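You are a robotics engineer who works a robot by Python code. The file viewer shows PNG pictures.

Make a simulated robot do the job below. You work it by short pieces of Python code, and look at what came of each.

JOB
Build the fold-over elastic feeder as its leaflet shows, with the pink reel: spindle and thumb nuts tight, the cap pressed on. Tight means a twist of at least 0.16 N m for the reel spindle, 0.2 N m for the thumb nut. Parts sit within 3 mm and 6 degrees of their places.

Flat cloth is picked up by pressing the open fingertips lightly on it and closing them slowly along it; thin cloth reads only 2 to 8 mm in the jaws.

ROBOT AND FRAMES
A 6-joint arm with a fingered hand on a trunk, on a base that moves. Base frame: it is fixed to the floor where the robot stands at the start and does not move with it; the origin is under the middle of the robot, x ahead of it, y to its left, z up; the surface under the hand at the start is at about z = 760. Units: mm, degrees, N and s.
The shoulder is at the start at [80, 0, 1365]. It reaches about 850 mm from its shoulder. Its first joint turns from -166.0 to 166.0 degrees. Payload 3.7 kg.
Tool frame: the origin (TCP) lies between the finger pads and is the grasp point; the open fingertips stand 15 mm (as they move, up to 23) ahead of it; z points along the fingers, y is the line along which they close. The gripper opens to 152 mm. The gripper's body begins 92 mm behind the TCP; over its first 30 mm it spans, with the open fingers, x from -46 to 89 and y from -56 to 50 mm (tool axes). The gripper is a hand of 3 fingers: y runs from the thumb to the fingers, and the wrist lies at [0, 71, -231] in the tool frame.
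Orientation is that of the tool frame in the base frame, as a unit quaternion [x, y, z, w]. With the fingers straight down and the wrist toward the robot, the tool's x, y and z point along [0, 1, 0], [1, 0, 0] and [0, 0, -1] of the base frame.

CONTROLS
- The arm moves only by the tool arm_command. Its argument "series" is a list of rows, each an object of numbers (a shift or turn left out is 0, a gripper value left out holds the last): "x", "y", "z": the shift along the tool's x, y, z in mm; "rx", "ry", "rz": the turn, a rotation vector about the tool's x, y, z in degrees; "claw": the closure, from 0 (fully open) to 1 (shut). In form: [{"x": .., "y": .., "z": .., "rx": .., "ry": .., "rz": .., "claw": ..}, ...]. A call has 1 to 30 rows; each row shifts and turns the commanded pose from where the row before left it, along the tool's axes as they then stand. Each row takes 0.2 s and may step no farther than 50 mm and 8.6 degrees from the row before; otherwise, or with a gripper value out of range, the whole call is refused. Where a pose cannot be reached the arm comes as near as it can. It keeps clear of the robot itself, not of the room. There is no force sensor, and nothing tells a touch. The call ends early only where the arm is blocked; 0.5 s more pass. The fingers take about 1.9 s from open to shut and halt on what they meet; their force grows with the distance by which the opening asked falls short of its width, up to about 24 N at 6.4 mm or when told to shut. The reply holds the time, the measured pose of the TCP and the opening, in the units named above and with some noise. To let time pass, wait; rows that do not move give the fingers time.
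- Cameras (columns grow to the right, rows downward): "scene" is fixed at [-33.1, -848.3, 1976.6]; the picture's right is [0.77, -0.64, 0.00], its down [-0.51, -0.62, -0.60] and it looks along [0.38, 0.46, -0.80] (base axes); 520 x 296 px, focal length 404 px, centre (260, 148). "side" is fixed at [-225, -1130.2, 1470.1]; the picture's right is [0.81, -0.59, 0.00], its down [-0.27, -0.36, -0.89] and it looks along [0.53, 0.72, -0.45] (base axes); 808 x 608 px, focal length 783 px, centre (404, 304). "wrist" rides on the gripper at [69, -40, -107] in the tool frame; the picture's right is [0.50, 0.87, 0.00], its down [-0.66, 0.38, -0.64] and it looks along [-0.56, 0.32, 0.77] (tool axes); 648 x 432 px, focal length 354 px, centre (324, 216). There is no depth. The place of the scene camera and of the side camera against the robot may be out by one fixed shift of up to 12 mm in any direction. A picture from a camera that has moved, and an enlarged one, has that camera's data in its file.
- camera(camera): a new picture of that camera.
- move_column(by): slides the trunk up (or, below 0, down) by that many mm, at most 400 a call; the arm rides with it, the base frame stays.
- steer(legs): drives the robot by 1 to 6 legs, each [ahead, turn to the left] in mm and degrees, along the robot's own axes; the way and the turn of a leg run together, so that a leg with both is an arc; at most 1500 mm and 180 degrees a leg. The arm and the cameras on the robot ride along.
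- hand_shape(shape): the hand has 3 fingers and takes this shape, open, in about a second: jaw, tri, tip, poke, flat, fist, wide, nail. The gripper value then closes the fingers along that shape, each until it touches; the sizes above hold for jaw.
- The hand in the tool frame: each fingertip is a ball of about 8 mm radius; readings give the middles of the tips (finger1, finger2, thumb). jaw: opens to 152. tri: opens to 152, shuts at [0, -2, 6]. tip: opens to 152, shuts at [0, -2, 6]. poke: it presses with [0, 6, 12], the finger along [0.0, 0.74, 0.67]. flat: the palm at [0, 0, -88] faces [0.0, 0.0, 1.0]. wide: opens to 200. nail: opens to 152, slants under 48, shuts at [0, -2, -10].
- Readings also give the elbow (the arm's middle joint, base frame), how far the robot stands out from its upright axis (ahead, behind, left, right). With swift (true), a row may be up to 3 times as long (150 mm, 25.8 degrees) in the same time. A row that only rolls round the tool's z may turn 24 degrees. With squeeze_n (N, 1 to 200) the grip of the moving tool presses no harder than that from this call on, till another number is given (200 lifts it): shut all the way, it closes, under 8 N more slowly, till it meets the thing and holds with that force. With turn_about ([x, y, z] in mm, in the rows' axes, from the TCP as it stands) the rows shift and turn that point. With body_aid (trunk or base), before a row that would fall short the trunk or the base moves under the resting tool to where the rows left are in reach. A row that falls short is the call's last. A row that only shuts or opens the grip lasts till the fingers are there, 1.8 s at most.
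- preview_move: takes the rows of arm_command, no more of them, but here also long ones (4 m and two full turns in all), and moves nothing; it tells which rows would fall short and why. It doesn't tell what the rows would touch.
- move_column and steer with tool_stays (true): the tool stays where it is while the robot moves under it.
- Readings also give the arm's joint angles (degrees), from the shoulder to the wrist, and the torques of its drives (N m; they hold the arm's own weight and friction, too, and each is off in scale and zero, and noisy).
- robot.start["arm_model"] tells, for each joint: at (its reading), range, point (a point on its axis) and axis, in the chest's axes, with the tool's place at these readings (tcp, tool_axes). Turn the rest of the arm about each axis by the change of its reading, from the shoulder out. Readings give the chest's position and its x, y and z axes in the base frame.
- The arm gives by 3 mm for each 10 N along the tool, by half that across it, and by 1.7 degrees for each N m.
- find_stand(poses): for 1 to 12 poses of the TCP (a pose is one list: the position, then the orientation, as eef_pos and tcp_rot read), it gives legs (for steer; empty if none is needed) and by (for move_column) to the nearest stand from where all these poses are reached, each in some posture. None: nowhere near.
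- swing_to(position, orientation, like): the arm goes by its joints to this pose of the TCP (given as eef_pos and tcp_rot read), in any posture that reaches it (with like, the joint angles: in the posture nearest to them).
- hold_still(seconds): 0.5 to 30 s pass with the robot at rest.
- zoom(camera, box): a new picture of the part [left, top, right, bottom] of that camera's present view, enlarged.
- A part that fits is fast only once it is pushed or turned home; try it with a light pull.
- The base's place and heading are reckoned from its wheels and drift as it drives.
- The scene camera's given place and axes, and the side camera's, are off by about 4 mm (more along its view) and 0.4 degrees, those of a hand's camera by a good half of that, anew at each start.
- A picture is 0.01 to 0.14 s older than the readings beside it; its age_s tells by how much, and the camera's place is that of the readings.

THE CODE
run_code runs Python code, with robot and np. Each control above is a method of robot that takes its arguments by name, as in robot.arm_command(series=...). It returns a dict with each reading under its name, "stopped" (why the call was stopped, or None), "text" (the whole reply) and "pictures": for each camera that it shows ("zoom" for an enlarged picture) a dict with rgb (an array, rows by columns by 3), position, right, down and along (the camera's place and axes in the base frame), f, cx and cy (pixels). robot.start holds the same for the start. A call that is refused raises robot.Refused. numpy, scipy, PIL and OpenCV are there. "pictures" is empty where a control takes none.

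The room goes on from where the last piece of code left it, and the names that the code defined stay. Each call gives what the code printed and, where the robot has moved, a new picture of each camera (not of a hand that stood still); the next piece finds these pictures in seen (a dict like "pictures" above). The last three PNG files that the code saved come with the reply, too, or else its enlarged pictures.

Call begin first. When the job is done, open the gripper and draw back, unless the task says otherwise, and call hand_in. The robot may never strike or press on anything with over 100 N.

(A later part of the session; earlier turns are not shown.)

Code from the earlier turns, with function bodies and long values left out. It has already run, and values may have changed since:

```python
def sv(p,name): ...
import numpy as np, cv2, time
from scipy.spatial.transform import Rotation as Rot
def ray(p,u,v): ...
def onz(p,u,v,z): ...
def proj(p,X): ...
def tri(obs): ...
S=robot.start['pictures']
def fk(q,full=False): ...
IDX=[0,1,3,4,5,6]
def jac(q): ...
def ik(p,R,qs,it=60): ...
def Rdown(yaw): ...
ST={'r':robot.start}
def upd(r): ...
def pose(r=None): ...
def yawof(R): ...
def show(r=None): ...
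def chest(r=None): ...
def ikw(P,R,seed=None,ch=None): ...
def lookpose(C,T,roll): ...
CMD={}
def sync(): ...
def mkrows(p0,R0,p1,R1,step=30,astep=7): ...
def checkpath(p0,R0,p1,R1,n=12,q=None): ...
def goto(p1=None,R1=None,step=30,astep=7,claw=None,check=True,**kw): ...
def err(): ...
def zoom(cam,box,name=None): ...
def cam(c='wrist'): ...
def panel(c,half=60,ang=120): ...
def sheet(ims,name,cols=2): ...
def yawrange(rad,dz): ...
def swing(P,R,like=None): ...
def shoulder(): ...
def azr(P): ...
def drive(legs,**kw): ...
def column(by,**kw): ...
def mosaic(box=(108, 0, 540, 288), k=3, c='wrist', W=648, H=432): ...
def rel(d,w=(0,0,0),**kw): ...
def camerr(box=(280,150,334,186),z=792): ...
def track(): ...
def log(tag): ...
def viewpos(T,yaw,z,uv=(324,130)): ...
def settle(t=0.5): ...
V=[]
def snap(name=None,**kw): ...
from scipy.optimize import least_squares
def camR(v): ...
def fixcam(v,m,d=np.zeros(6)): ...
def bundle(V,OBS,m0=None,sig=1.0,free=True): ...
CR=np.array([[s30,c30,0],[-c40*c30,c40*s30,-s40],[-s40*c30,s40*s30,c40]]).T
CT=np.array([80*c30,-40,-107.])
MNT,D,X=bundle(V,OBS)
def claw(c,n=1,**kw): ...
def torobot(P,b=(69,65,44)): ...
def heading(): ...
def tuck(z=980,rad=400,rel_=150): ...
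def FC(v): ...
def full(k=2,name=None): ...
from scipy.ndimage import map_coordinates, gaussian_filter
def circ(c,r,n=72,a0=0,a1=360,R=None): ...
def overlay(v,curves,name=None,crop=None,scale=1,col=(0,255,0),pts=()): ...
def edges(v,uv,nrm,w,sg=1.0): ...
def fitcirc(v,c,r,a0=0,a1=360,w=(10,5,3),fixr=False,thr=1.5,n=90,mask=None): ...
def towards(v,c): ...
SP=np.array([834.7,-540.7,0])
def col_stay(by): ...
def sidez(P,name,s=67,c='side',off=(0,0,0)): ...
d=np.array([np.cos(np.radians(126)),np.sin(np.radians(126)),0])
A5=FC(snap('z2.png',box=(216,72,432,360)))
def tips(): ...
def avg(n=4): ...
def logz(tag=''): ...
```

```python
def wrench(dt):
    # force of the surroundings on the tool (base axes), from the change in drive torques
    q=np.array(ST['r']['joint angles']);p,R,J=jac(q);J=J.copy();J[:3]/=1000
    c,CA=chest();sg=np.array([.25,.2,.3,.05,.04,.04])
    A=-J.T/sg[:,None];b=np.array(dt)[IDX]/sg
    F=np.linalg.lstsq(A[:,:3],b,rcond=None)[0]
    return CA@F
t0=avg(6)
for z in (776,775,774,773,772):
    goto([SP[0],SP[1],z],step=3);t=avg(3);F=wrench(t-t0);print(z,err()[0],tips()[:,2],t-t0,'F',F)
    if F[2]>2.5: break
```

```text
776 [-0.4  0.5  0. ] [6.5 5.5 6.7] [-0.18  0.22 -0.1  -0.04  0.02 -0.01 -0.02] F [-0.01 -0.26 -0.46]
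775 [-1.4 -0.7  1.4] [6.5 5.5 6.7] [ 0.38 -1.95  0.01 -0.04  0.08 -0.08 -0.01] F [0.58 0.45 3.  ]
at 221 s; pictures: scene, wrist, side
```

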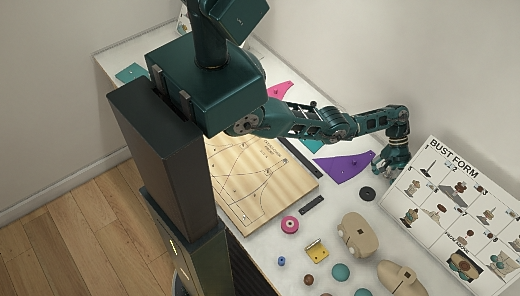

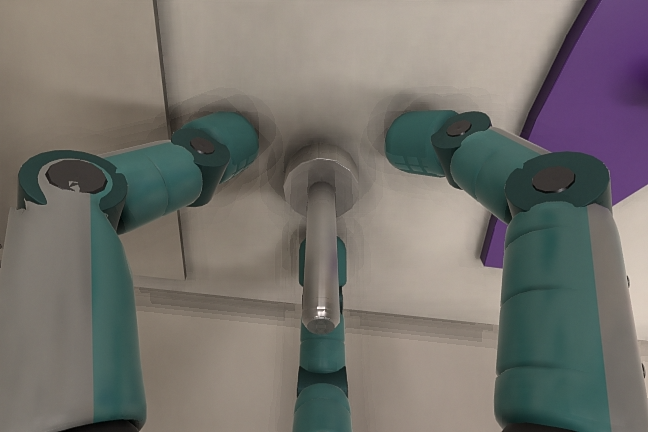

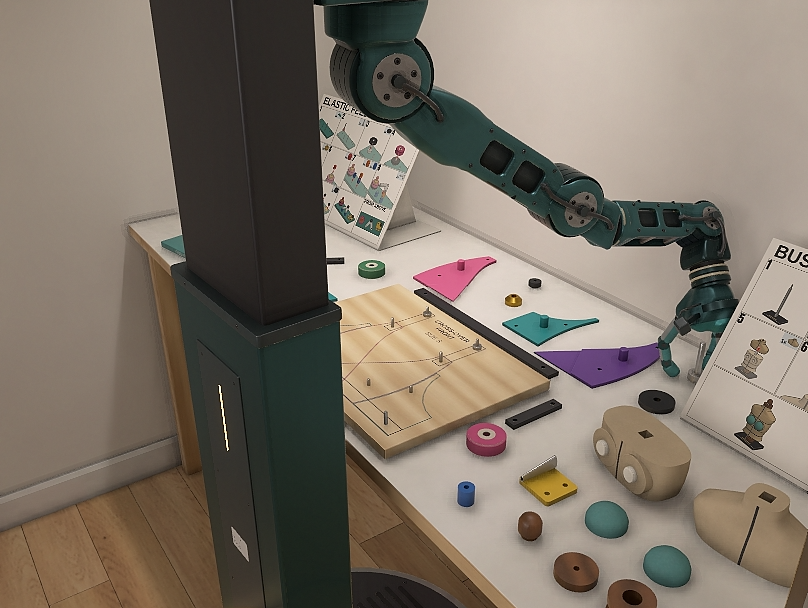

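```python
goto([SP[0]+0.3,SP[1],777.0]);claw(0.76);logz()
claw(1.0,squeeze_n=6);settle();print(ST['r']['opening'],tips());logz()
A7=FC(snap('z1.png',box=(216,72,432,360)))
```

```text
cmd z 777.0 err [ 0.4  2.2 -0.5] tipz [5.9 5.7 6.3] tq [-1.95 13.23  0.65  3.88 -0.81 -0.45 -0.01]
24.7 [[ 16.7  10.3   5.7]
 [-18.9  10.    5.8]
 [  0.4 -20.    6.3]]
 cmd z 777.0 err [ 0.4  2.2 -0.8] tipz [5.7 5.8 6.3] tq [-1.92 13.82  1.    4.05 -0.91 -0.45  0.02]
at 228 s; pictures: scene, wrist, side, z1.png
```

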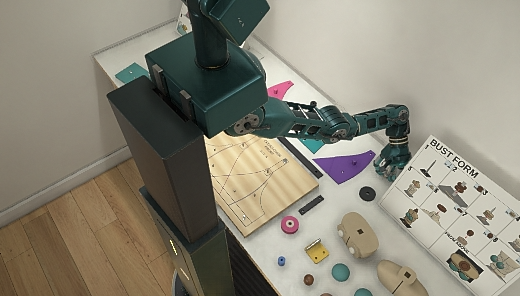

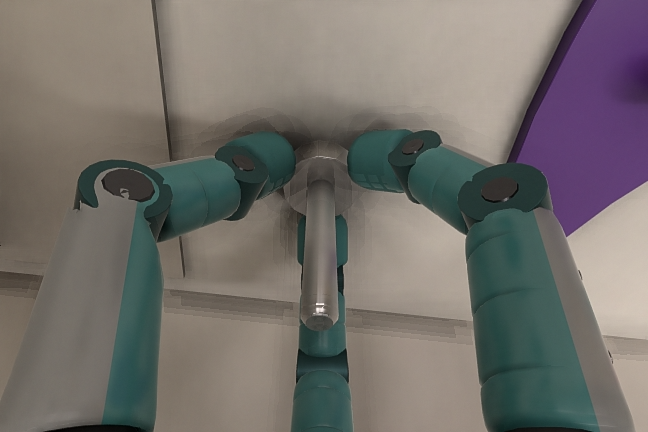

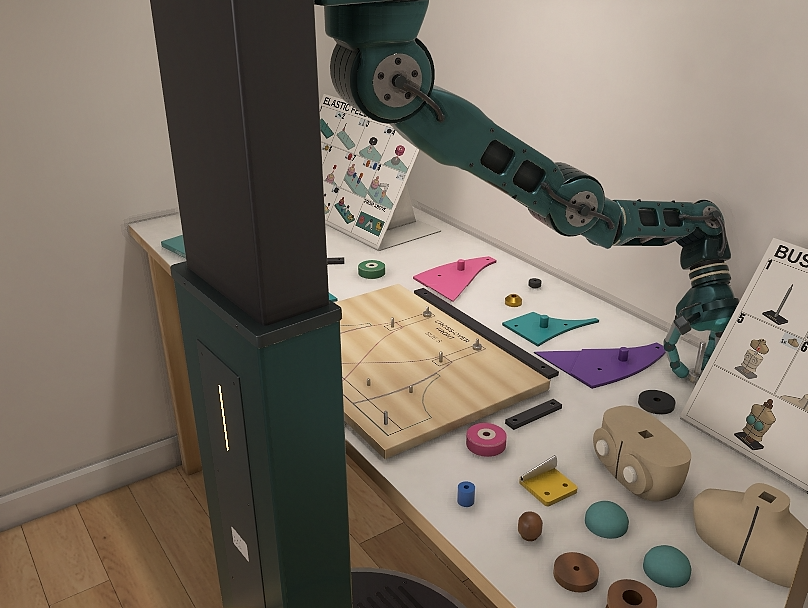

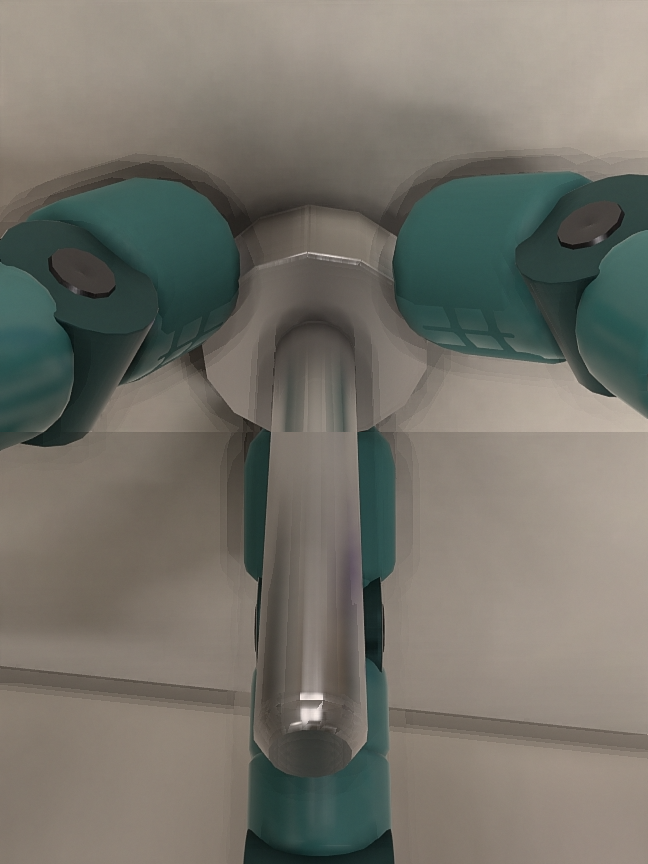

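```python
claw(1.0,squeeze_n=14);settle();print(ST['r']['opening'],tips())
goto(SP+[0,0,790],step=4);settle();print(ST['r']['opening'])
goto(SP+45*d+[0,0,800],step=8)
goto(SP+70*d+[0,0,850],80,step=12);settle();show()
A8=FC(snap('z1.png',box=(216,72,432,360)))
```

```text
25.2 [[ 16.    9.    4.9]
 [-17.4   9.5   6.5]
 [  0.4 -20.    6.3]]
25.2
t 234.6 p [ 791.7 -484.   847.9] yaw 80.1 z [  0.2  -0.  -57.3] open 25.0 q [10.8, 31.4, 0.0, 81.7, -42.2, -107.1, -105.5] base [272.9, -331.5, 0.3] chest [270.6, -331.1, 1281.3]
at 235 s; pictures: scene, wrist, side, z1.png
```

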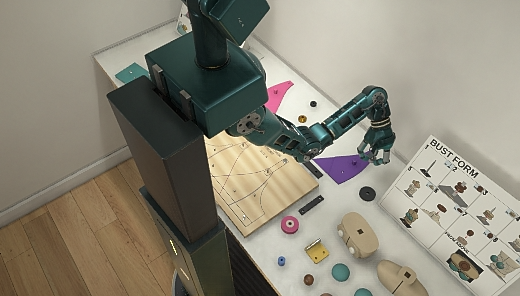

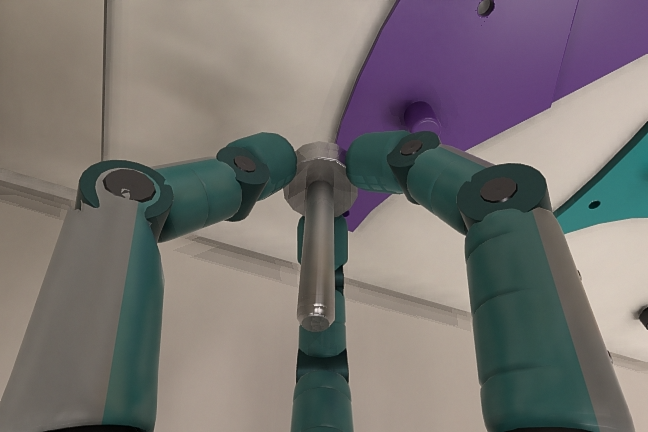

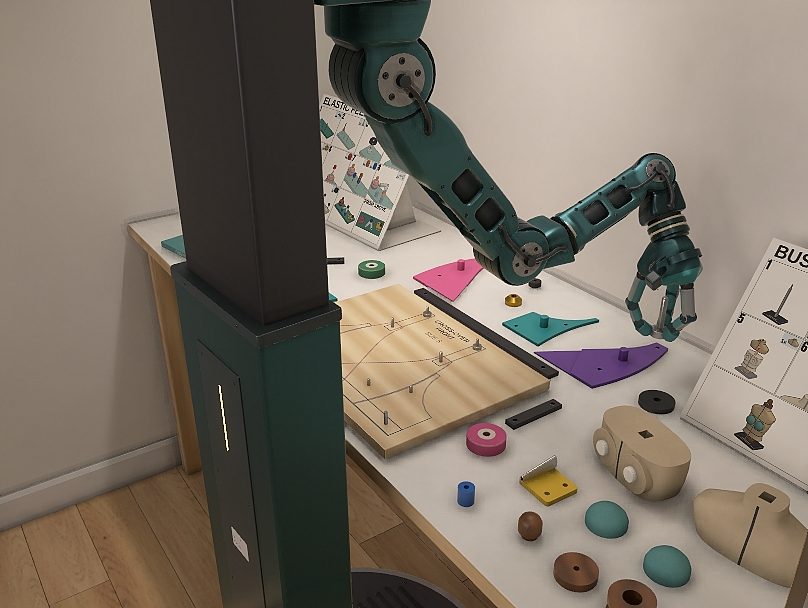

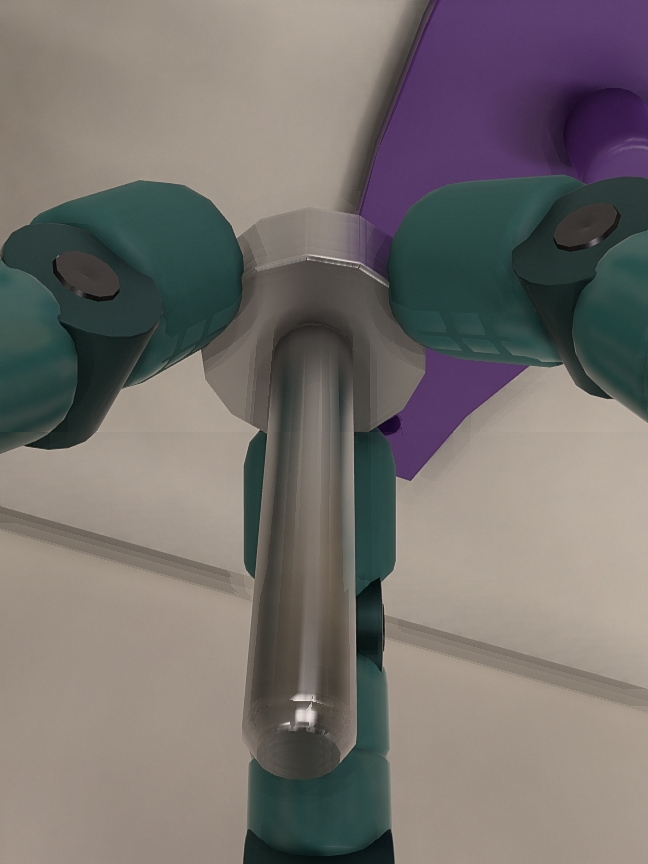

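```python
goto([740,-400,900],120,step=20)
col_stay(60)
P,y=tuck(z=950);goto(P,y,step=25)
drive([[-245,0]])
drive([[0,90]])
print(ST['r']['opening'])
```

```text
col [270.7, -330.6, 1338.4] (array([ 0.8, -0.9,  0.3]), array([0.11, 0.03, 0.13]))
t 242.4 p [ 508.5 -328.2  949.3] yaw 150.7 z [  0.1  -0.1 -57.3] open 24.3 q [-6.0, 16.6, 0.0, 118.0, -22.6, -99.5, -154.9] base [26.0, -333.0, 0.5] chest [26.7, -333.2, 1337.0]
t 247.4 p [ 39.  150.3 949.2] yaw -121.5 z [  0.2   0.2 -57.3] open 24.8 q [-5.9, 16.6, 0.0, 118.0, -22.6, -99.4, -154.9] base [20.0, -331.0, 88.4] chest [24.8, -333.4, 1336.8]
24.8
at 247 s; pictures: scene, wrist, side
```

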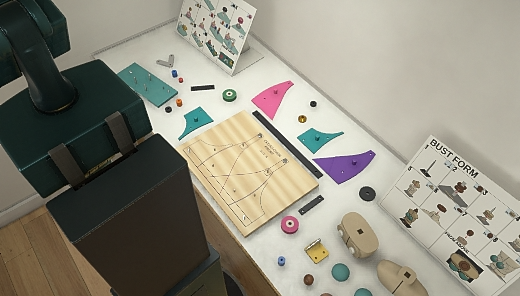

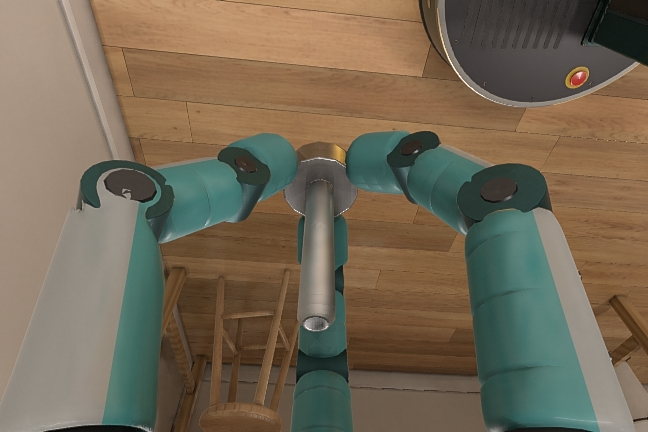

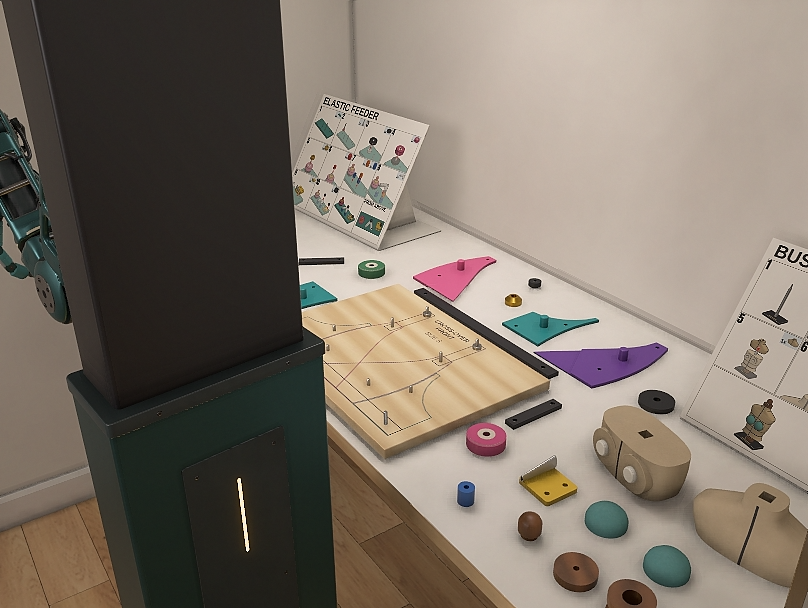

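```python
CMD['R']=Rdown(yawof(CMD['R']))
def arc(az1,r1,z1,rel1,step=25):
    # move around the shoulder, keeping the hand's heading relative to the arm
    s=shoulder();a0,r0=azr(CMD['p']);z0=CMD['p'][2];rel0=(yawof(CMD['R'])-a0+180)%360-180
    da=(az1-a0+180)%360-180;n=max(1,int(np.ceil(abs(da)/20)))
    for k in range(1,n+1):
        t=k/n;a=a0+da*t;r_=r0+(r1-r0)*t
        goto([s[0]+r_*np.cos(np.radians(a)),s[1]+r_*np.sin(np.radians(a)),z0+(z1-z0)*t],a+rel0+(rel1-rel0)*t,step=step)
arc(42,470,940,140)
drive([[440,0]])
CMD['R']=Rdown(yawof(CMD['R']))
B1=FC(full(2,'z1.png'))
```

```text
t 255.7 p [390.6 501.6 940.6] yaw -178.1 z [  0.2   0.1 -57.3] open 24.6 q [40.3, 26.1, 0.0, 99.5, -27.8, -94.7, -143.9] base [39.1, 114.1, 88.3] chest [39.3, 109.8, 1338.6]
at 256 s; pictures: scene, wrist, side, z1.png
```

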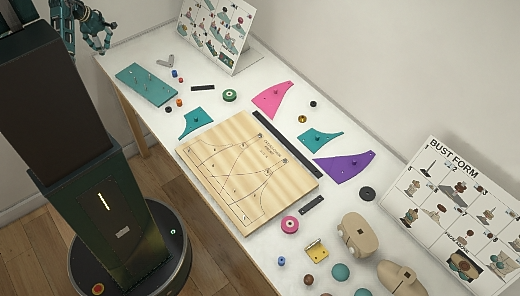

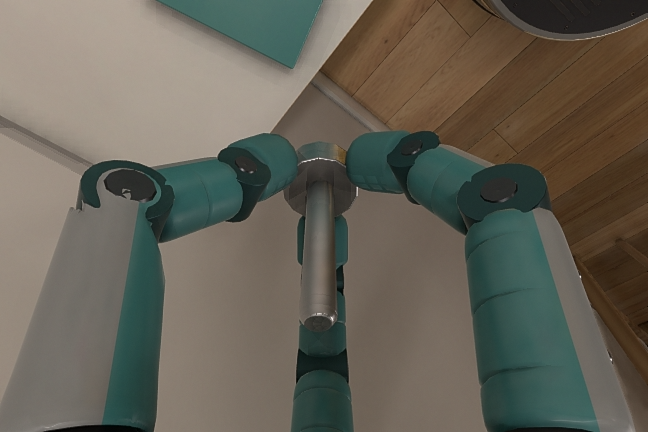

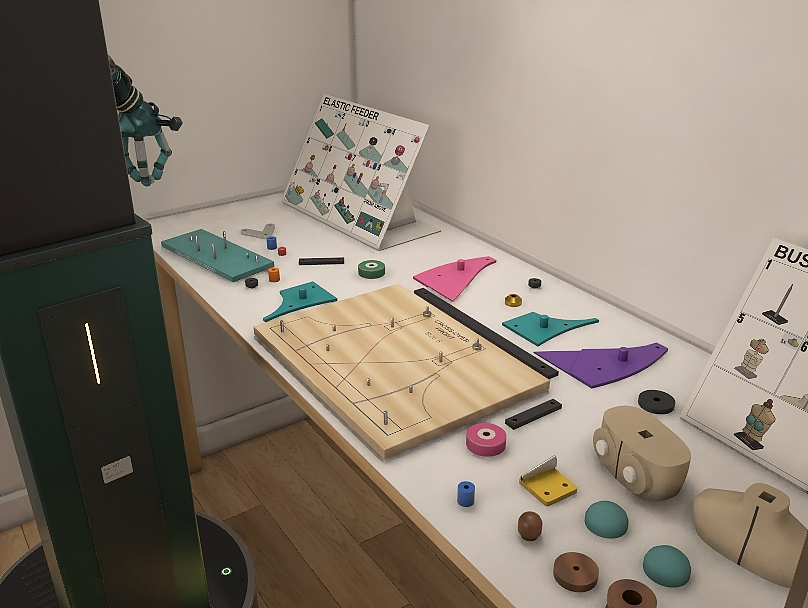

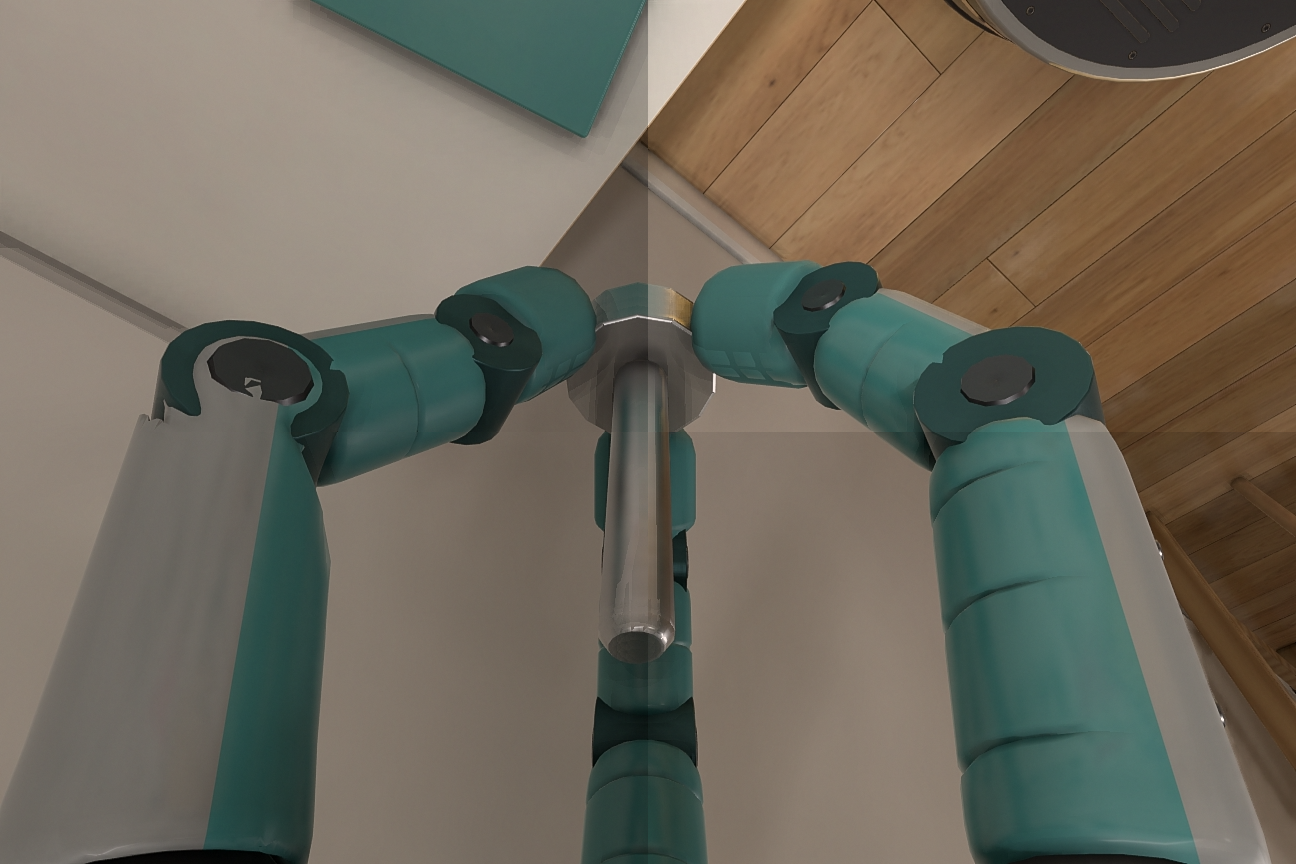

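```python
c2=onz(B1,585,138,778);e1=onz(B1,312,0,778)-c2;e2=onz(B1,645,0,778)-c2
print(c2,np.degrees(np.arctan2(e1[1],e1[0])),np.degrees(np.arctan2(e2[1],e2[0])))
PINS=dict(S=(-98,0,10,4),A=(-28,-26,35.7,3),B=(36,-26,35.7,3),M=(4,24,40.5,3),F1=(84,26,11.7,3),F2=(116,26,16.6,3))
def Rz(a): return Rot.from_euler('z',a,degrees=True).as_matrix()
def p2w(PL,P): return np.asarray(P,float)@Rz(PL[3]).T+PL[:3]
a=np.degrees(np.arctan2(e1[1],e1[0]))-90
PL=np.r_[c2-Rz(a)@[-140,-55,0],a];print(PL)
def pin(k,PL_=None,h=None):
    u,w,hh,r=PINS[k]; return p2w(PL if PL_ is None else PL_,[u,w,hh if h is None else h])
print(pin('S'),azr(pin('S')),azr(pin('F2')))
```

```text
[406.24 519.52 778.  ] 5.524573415884176 -84.60756674022178
[474.47 385.46 778.   -84.48]
[465.03 483.01 788.  ] (np.float64(34.656567459229485), np.float64(514.7889495739706)) (np.float64(9.92583365901139), np.float64(477.0752775367045))
at 256 s; pictures: none, as the robot has not moved
```

```python
def tealedge(v,uv,nrm,w):
    if '_t' not in v:
        a=v['rgb'].astype(np.float32); v['_t']=gaussian_filter((a[...,1]-a[...,0]),1.0)/ (gaussian_filter(a[...,1],6)+30)
    t=np.arange(-w,w+.01,.25); P=uv[:,None,:]+t[None,:,None]*nrm[:,None,:]
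    pr=map_coordinates(v['_t'],[P[...,1]-.5,P[...,0]-.5],order=1,mode='nearest')
    gr=-np.gradient(pr,axis=1)*4; i=gr.argmax(1);H,W=v['rgb'].shape[:2]
    ok=(i>0)&(i<len(t)-1)&(uv[:,0]>3)&(uv[:,1]>3)&(uv[:,0]<W-3)&(uv[:,1]<H-3)&(gr.max(1)>0.03)
    return uv+t[i][:,None]*nrm,ok
HS=[140.0,55.0]
def plate_pts(PLx,v,hs=None):
    hu,hw=hs or HS;out=[];N=[]
    for n,a,b,k in (((0,1),(-hu+4,hw),(hu-4,hw),130),((0,-1),(-hu+4,-hw),(hu-4,-hw),130),((1,0),(hu,-hw+4),(hu,hw-4),60),((-1,0),(-hu,-hw+4),(-hu,hw-4),60)):
        P=np.c_[np.linspace(a,b,k),np.full(k,-0.3)];W=p2w(PLx,P);nw=Rz(PLx[3])@[n[0],n[1],0]
        front=((W-v['position'])@np.array(v['along']))>30
        if (W[0]-v['position'])@nw>8: out.append(P[front]);N.append(np.tile([n[0],n[1],0],(front.sum(),1)))
    return np.concatenate(out),np.concatenate(N).astype(float)
def plate_obs(v,PLx,wmm):
    P,N=plate_pts(PLx,v);uv=proj(v,p2w(PLx,P));T=np.c_[-N[:,1],N[:,0],N[:,2]]
    tg=proj(v,p2w(PLx,P+T))-uv;nr=np.c_[tg[:,1],-tg[:,0]];nr/=np.linalg.norm(nr,axis=1)[:,None]
    nr*=np.sign(np.sum(nr*(proj(v,p2w(PLx,P+N))-uv),1))[:,None]
    sc=v['f']/np.median(np.linalg.norm(p2w(PLx,P)-v['position'],axis=1))
    e,ok=tealedge(v,uv,nr,max(2,wmm*sc));return P[ok],N[ok],e[ok],nr[ok],sc
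def fitplate(v,PL0,ws=(6,3,1.2),sig=(5,5,0.4,1.0),ret=False):
    x=np.array(PL0,float)
    for w in ws:
        P,N,e,nr,sc=plate_obs(v,x,w)
        f=lambda y:np.r_[np.sum((proj(v,p2w(y,P))-e)*nr,1)/sc/(0.25*max(w/2,0.6)),(y-PL0)/np.array(sig)*3]
        s=least_squares(f,x,loss=lambda z:np.array([np.r_[np.log1p(z[:-4]),z[-4:]],np.r_[1/(1+z[:-4]),np.ones(4)],np.r_[-1/(1+z[:-4])**2,np.zeros(4)]]));x=s.x
    g=abs(s.fun[:-4])<1.5;cnt={}
    for n in N[g]: cnt[(int(n[0]),int(n[1]))]=cnt.get((int(n[0]),int(n[1])),0)+1
    return (x,cnt,e[g]) if ret else (x,cnt)
def pincurves(PLx):
    out=[]
    for k,(u,w,h,r) in PINS.items(): out+=[circ(pin(k,PLx),{'S':3,'M':2.2,'F2':2.2}.get(k,1.4),24),circ(pin(k,PLx,0),r,24)]
    return out
# plate pose in the survey, from the pins
ks=list(PINS);s=least_squares(lambda y:np.concatenate([pin(k,y)-X[k] for k in ks]),[400,400,778,-81]);PLs=s.x;print(PLs,s.fun.reshape(-1,3))
for v,dd in zip(V,D):
    c=fixcam(v,MNT,dd);P,N,e,nr,sc=plate_obs(c,PLs,2);Q=(np.array([onz(c,*u,PLs[2]-0.3) for u in e])-PLs[:3])@Rz(PLs[3])
    print({tuple(n):round(float(np.median(Q[(N==n).all(1)]@n)),2) for n in np.unique(N,axis=0).astype(int).tolist()},fitplate(c,PLs)[0]-PLs)
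```

```text
[399.44 401.88 778.21 -81.44] [[-0.1   0.12  0.41]
 [-0.    0.07  0.1 ]
 [ 0.06  0.08  0.24]
 [-0.02  0.1   0.02]
 [-0.01 -0.04 -0.38]
 [ 0.07 -0.32 -0.39]]
{(-1, 0, 0): 139.24, (0, -1, 0): 54.41} [ 0.68 -0.67 -0.01 -0.09]
{(-1, 0, 0): 139.07, (0, -1, 0): 54.24} [ 0.79 -0.8  -0.01 -0.12]
{(-1, 0, 0): 139.08, (0, -1, 0): 54.56, (0, 1, 0): 54.47} [-0.17  0.38 -1.66 -0.17]
{(-1, 0, 0): 139.35, (0, -1, 0): 54.5} [ 0.57 -0.69 -0.01 -0.17]
{(-1, 0, 0): 138.93, (0, -1, 0): 54.57, (1, 0, 0): 139.69} [-0.56 -0.6  -1.33 -0.2 ]
{(-1, 0, 0): 139.48, (0, -1, 0): 54.49, (1, 0, 0): 139.82} [ 0.23 -0.43 -0.57 -0.14]
at 256 s; pictures: none, as the robot has not moved
```

```python
HS=[139.3,54.45]
def shot(k=2,box=None):
    settle(); v=mosaic(box=box or (0,0,648,432),k=k); v['cmd']=(CMD['p'].copy(),CMD['R'].copy()); return fixcam(v,MNT)
def plateview(v,x,name=None,e=()):
    return overlay(v,pincurves(x),name,pts=e)
azS=azr(pin('S'))[0];res=[];ims=[]
for P,rl in ((pin('S')+[40,-70,110],160),(pin('S')+[10,-80,100],120),(pin('S')+[-20,-70,90],95)):
    goto(P,azS+rl,step=20);v=shot();x,cnt,e=fitplate(v,PL,ret=True);print(x,cnt,err());res.append(x);ims.append(plateview(v,x,e=e).crop((0,0,1296,560)))
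sheet(ims,'z1.png',1)
```

```text
[475.38 385.2  777.99 -84.57] {(0, -1): 70, (-1, 0): 26} (array([2.57, 0.29, 0.2 ]), array([ 0.02, -0.16, -0.12]))
[473.2  386.53 778.25 -84.56] {(0, 1): 53, (0, -1): 54, (-1, 0): 32} (array([-0.13,  0.69,  0.6 ]), array([ 0.16, -0.04,  0.02]))
[473.63 386.18 778.   -84.66] {(0, 1): 71, (-1, 0): 33} (array([ 0.87,  2.29, -0.5 ]), array([ 0.08, -0.22,  0.11]))
at 263 s; pictures: scene, wrist, side, z1.png
```

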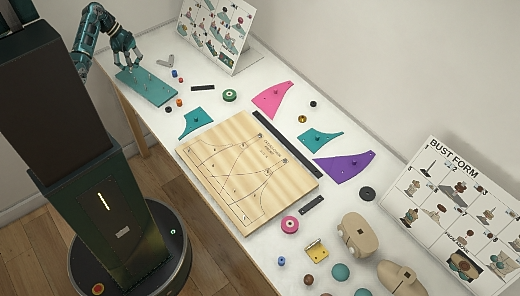

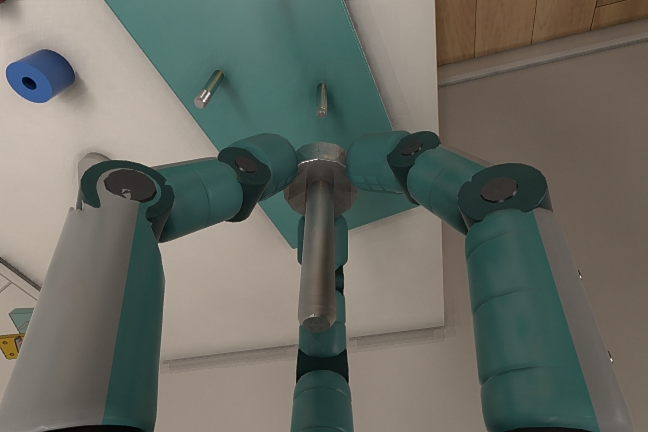

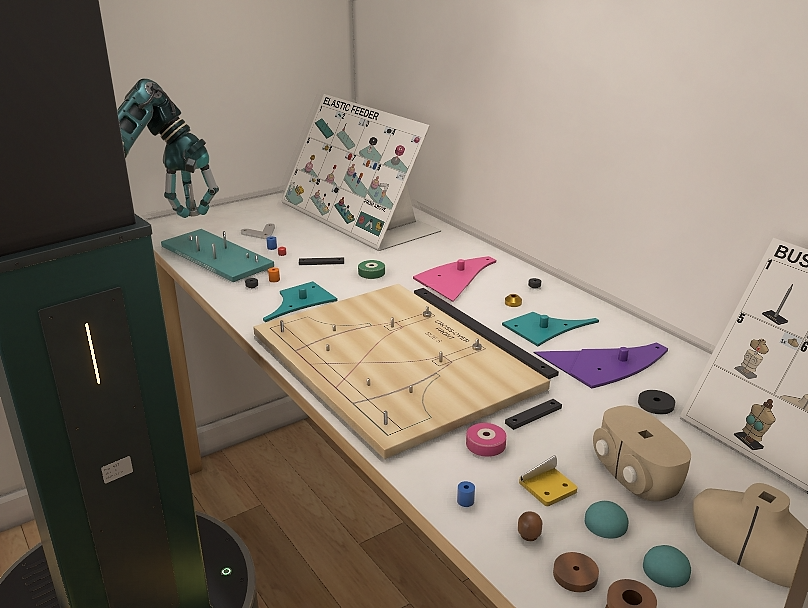

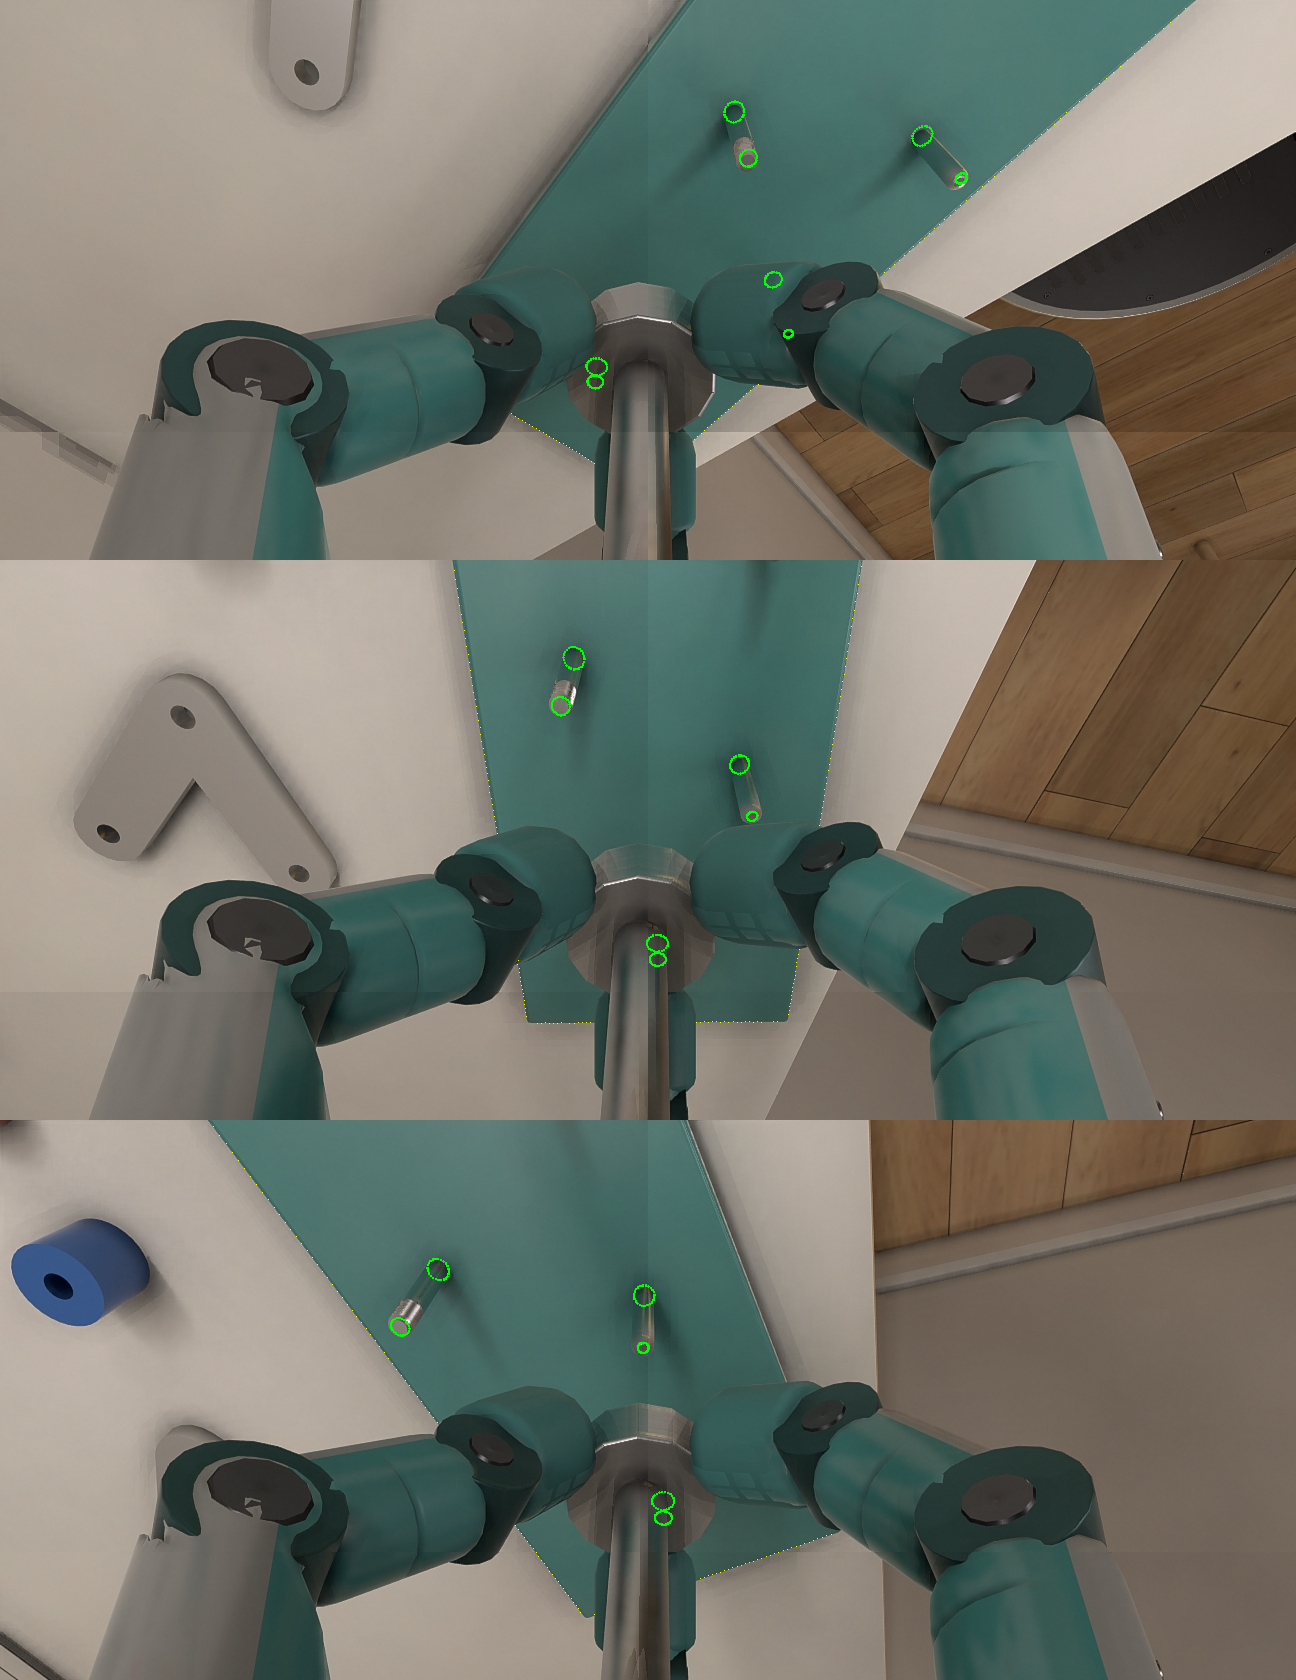

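```python
PL=np.mean(res,0);PL[2]=778
def toolcam(v):
    o=dict(v);Rc=CR@Rot.from_rotvec(np.radians(MNT[3:])).as_matrix()
    o.update(position=CT+MNT[:3],right=Rc[:,0],down=Rc[:,1],along=Rc[:,2]);return o
def toolpose(v):
    # pose of the tool that belongs to the corrected camera v
    Rc=np.array([v['right'],v['down'],v['along']]).T; Rt=Rc@(CR@Rot.from_rotvec(np.radians(MNT[3:])).as_matrix()).T
    return v['position']-Rt@(CT+MNT[:3]),Rt
def spindle_in_hand(v,zc=3.0,H=56):
    t=toolcam(v)
    c,r,q,e=fitcirc(t,[0,0,zc],13.95,-30-150,-30+150,w=(8,5,3),fixr=True,mask=lambda e:np.ones(len(e),bool))
    c2,r2,q2,e2=fitcirc(t,[c[0],c[1],zc-H],3.9,0,360,w=(14,8,4))
    return c,q,c2,r2,q2,t,e,e2
ims=[]
for v in (A7,shot(3,(216,72,432,360))):
    c,q,c2,r2,q2,t,e,e2=spindle_in_hand(v);print(c,q,c2,r2,q2, np.degrees((c2-c)[:2]/56))
    ims.append(overlay(t,[circ(c,13.95),circ(c+[0,0,12],13.95),circ(c,5),circ(c2,r2),circ(c2+[0,0,2],5)]))
sheet(ims,'z1.png')
```

```text
[-0.12 -0.13  3.  ] 0.5222222222222223 [ -0.38   0.02 -53.  ] 4.5352857302712914 0.5555555555555555 [-0.26  0.15]
[-0.67  0.11  3.  ] 0.6444444444444445 [ -1.8    1.22 -53.  ] 3.729297774078516 0.5555555555555556 [-1.16  1.13]
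at 263 s; pictures: scene, wrist, side, z1.png
```

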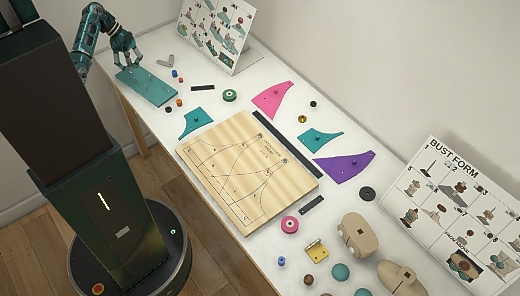

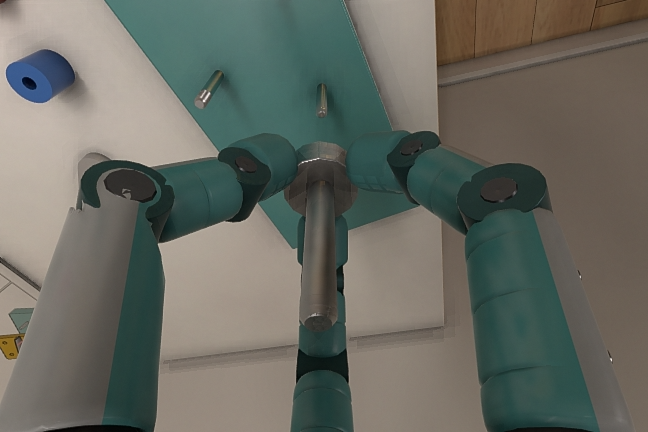

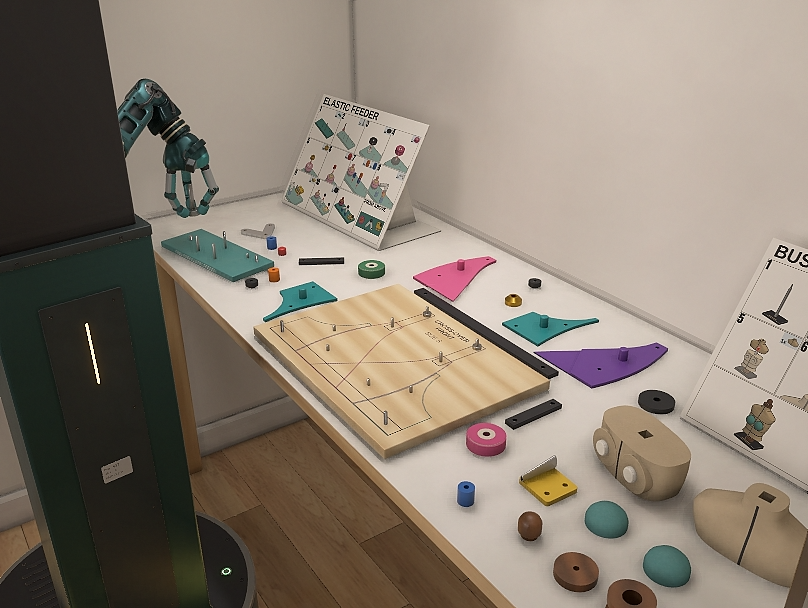

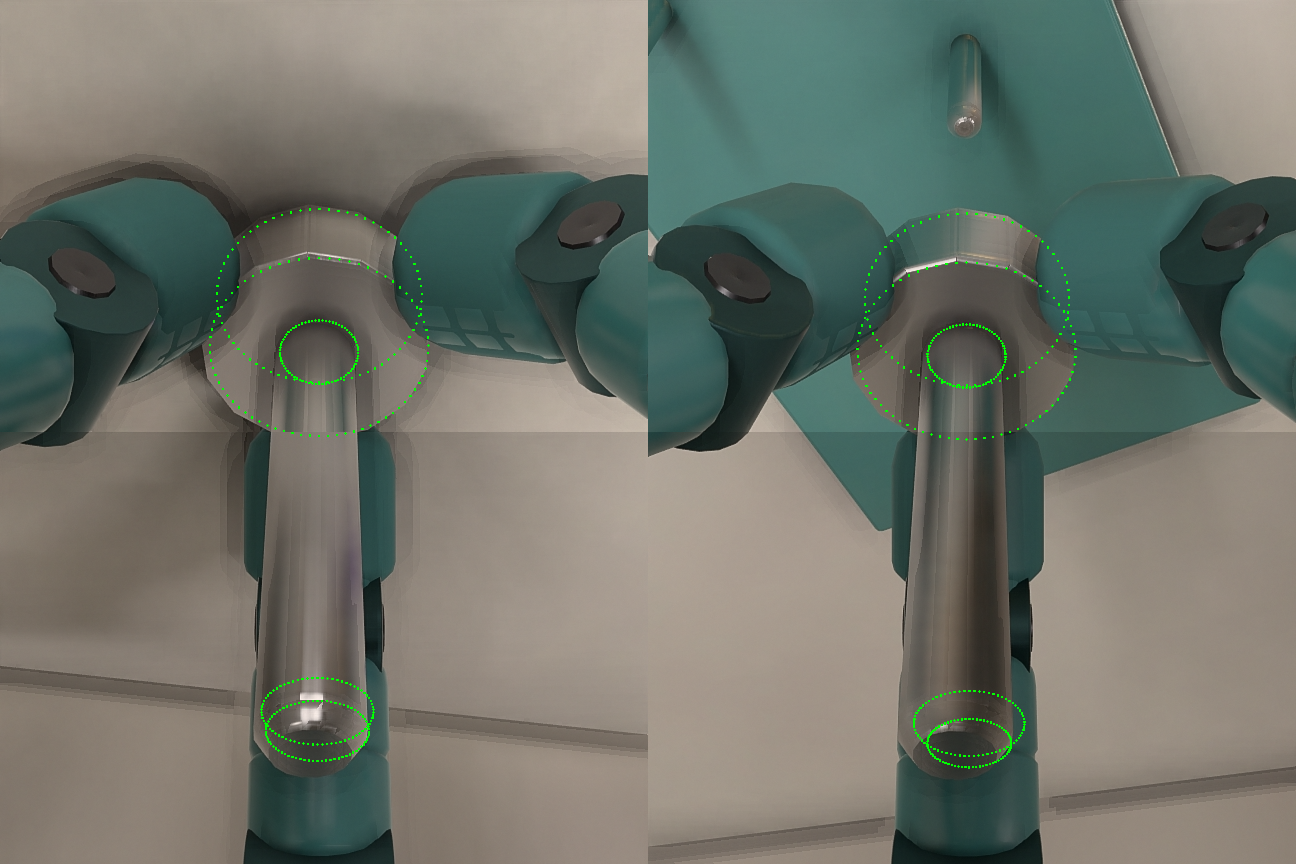

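```python
OFF=onz(t,313,353,3);print(OFF,onz(t,311,752,-53),onz(t,311,752,-55));OFF[2]=15
def measure(target,off,k=2,ws=(3,1.2),name=None,box=None):
    global LASTV
    v=shot(k,box);x,cnt,e=fitplate(v,PL,ws=ws,ret=True);p,R=toolpose(v)
    er=target(x)-(p+R@off);LASTV=(v,x,e)
    if name: plateview(v,x,name,e)
    return er,x,cnt
def nudge(d): 
    return goto(CMD['p']+np.array(d,float),step=5,check=False)
def align(target,off,tol=0.35,n=6,**kw):
    for i in range(n):
        er,x,cnt=measure(target,off,**kw);print('align',er,'plate',x,cnt)
        if np.linalg.norm(er[:2])<tol: break
        if np.linalg.norm(er[:2])>8: print('too far');break
        nudge(np.r_[er[:2]*(0.8 if i else 1),0])
    return er
yaw0=azS+165
goto(pin('S')+[0,0,70],yaw0,step=20);col_stay(-55)
goto(pin('S')-Rdown(yaw0)@OFF+[0,0,5],step=12);show()
er=align(lambda x:pin('S',x),OFF,name='z1.png')
```

```text
[-0.52 -0.8   3.  ] [ -3.37   1.07 -53.  ] [ -0.68  -0.45 -55.  ]
col [40.4, 111.7, 1284.8] (array([-0.64,  1.47,  1.6 ]), array([-0.01, -0.41, -0.44]))
t 268.9 p [463.  484.4 807.5] yaw -160.2 z [  0.4  -0.  -57.3] open 25.1 q [51.1, 26.5, 0.0, 80.5, -12.2, -68.6, -162.1] base [39.1, 114.1, 88.3] chest [40.4, 111.8, 1284.7]
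align [ 1.67 -1.16 -3.37] plate [474.13 385.73 778.   -84.63] {(0, -1): 50, (-1, 0): 24}
align [ 0.03  0.18 -4.08] plate [474.68 385.26 777.99 -84.59] {(0, -1): 49, (-1, 0): 24}
at 271 s; pictures: scene, wrist, side, z1.png
```

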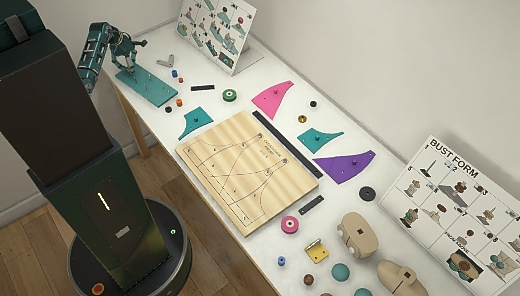

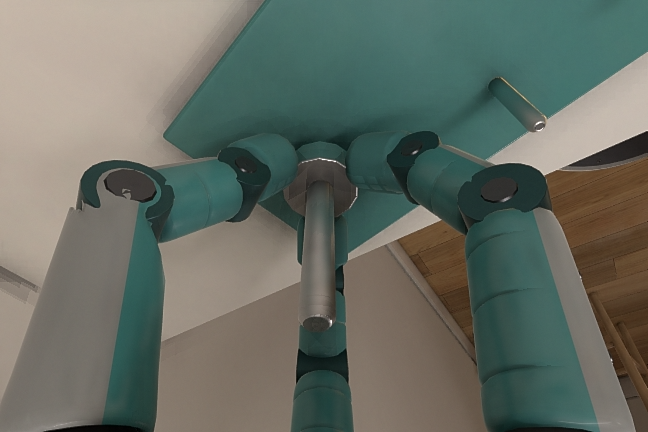

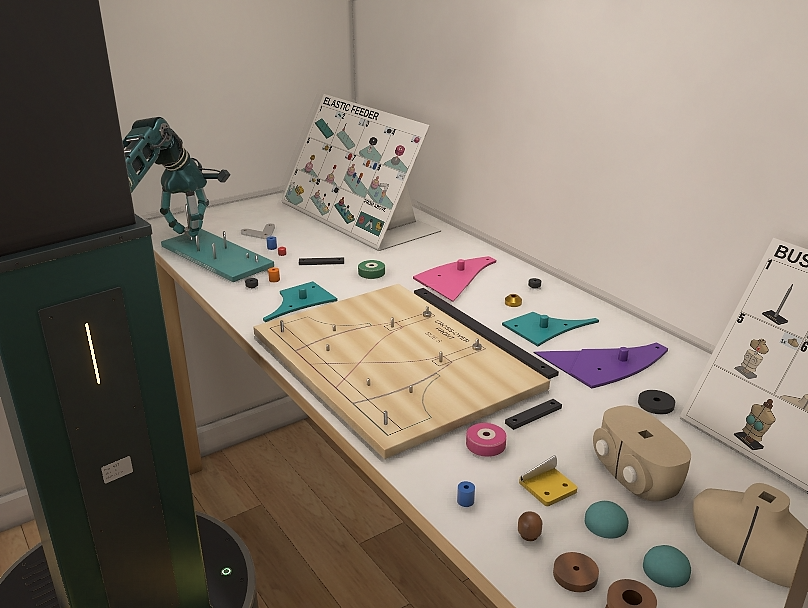

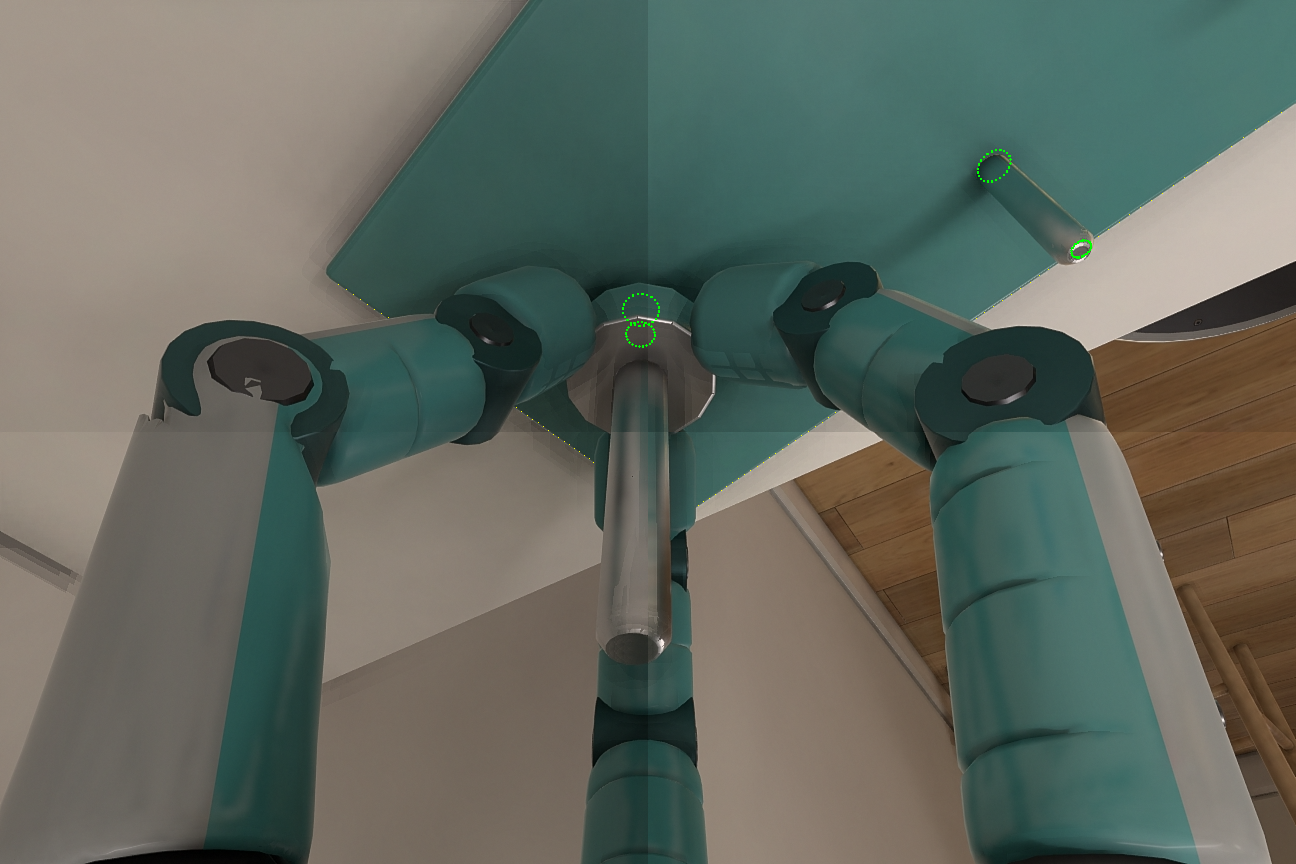

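```python
TL=[]
def tq(n=4):
    T=[];
    for i in range(n): r=upd(robot.hold_still(seconds=0.5));T.append(r['joint torques'])
    return np.mean(T,0)
def base(n=6):
    global t0
    t0=tq(n);TL.append((np.array(ST['r']['joint angles']),t0,n));return t0
def force(n=3): return wrench(tq(n)-t0)
def descend(zmin,fmax=4,step=1.0,n=2,quiet=False):
    while CMD['p'][2]>zmin+1e-6:
        nudge([0,0,-min(step,CMD['p'][2]-zmin)]);F=force(n)
        if not quiet: print('z %.1f'%CMD['p'][2],'meas %.1f'%pose()[0][2],'F',F)
        if F[2]>fmax:
            F=force(4)
            if F[2]>fmax*0.8: break
    return F
base();descend(792,4)
er,x,cnt=measure(lambda x:pin('S',x),OFF,name='z1.png');print(er,x,cnt,ST['r']['opening'])
sidez([365,505,800],'z2.png',s=50)
```

```text
z 807.0 meas 807.7 F [-0.33 -0.01  0.1 ]
z 806.0 meas 806.0 F [-0.3  -0.02  0.38]
z 805.0 meas 804.9 F [-0.4  -0.18  0.98]
z 804.0 meas 805.8 F [0.04 0.06 0.09]
z 803.0 meas 803.6 F [-0.2  -0.23  0.82]
z 802.0 meas 801.6 F [-0.33 -0.05  0.55]
z 801.0 meas 802.0 F [ 0.22  0.05 -0.5 ]
z 800.0 meas 801.3 F [-0.   -0.24  2.13]
z 799.0 meas 801.2 F [0.34 0.29 3.24]
z 798.0 meas 801.1 F [0.27 0.25 4.46]
[-0.97 -0.24  2.31] [474.52 386.01 778.   -84.7 ] {(0, -1): 49, (-1, 0): 21} 24.8
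at 293 s; pictures: scene, wrist, side, z1.png, z2.png
```

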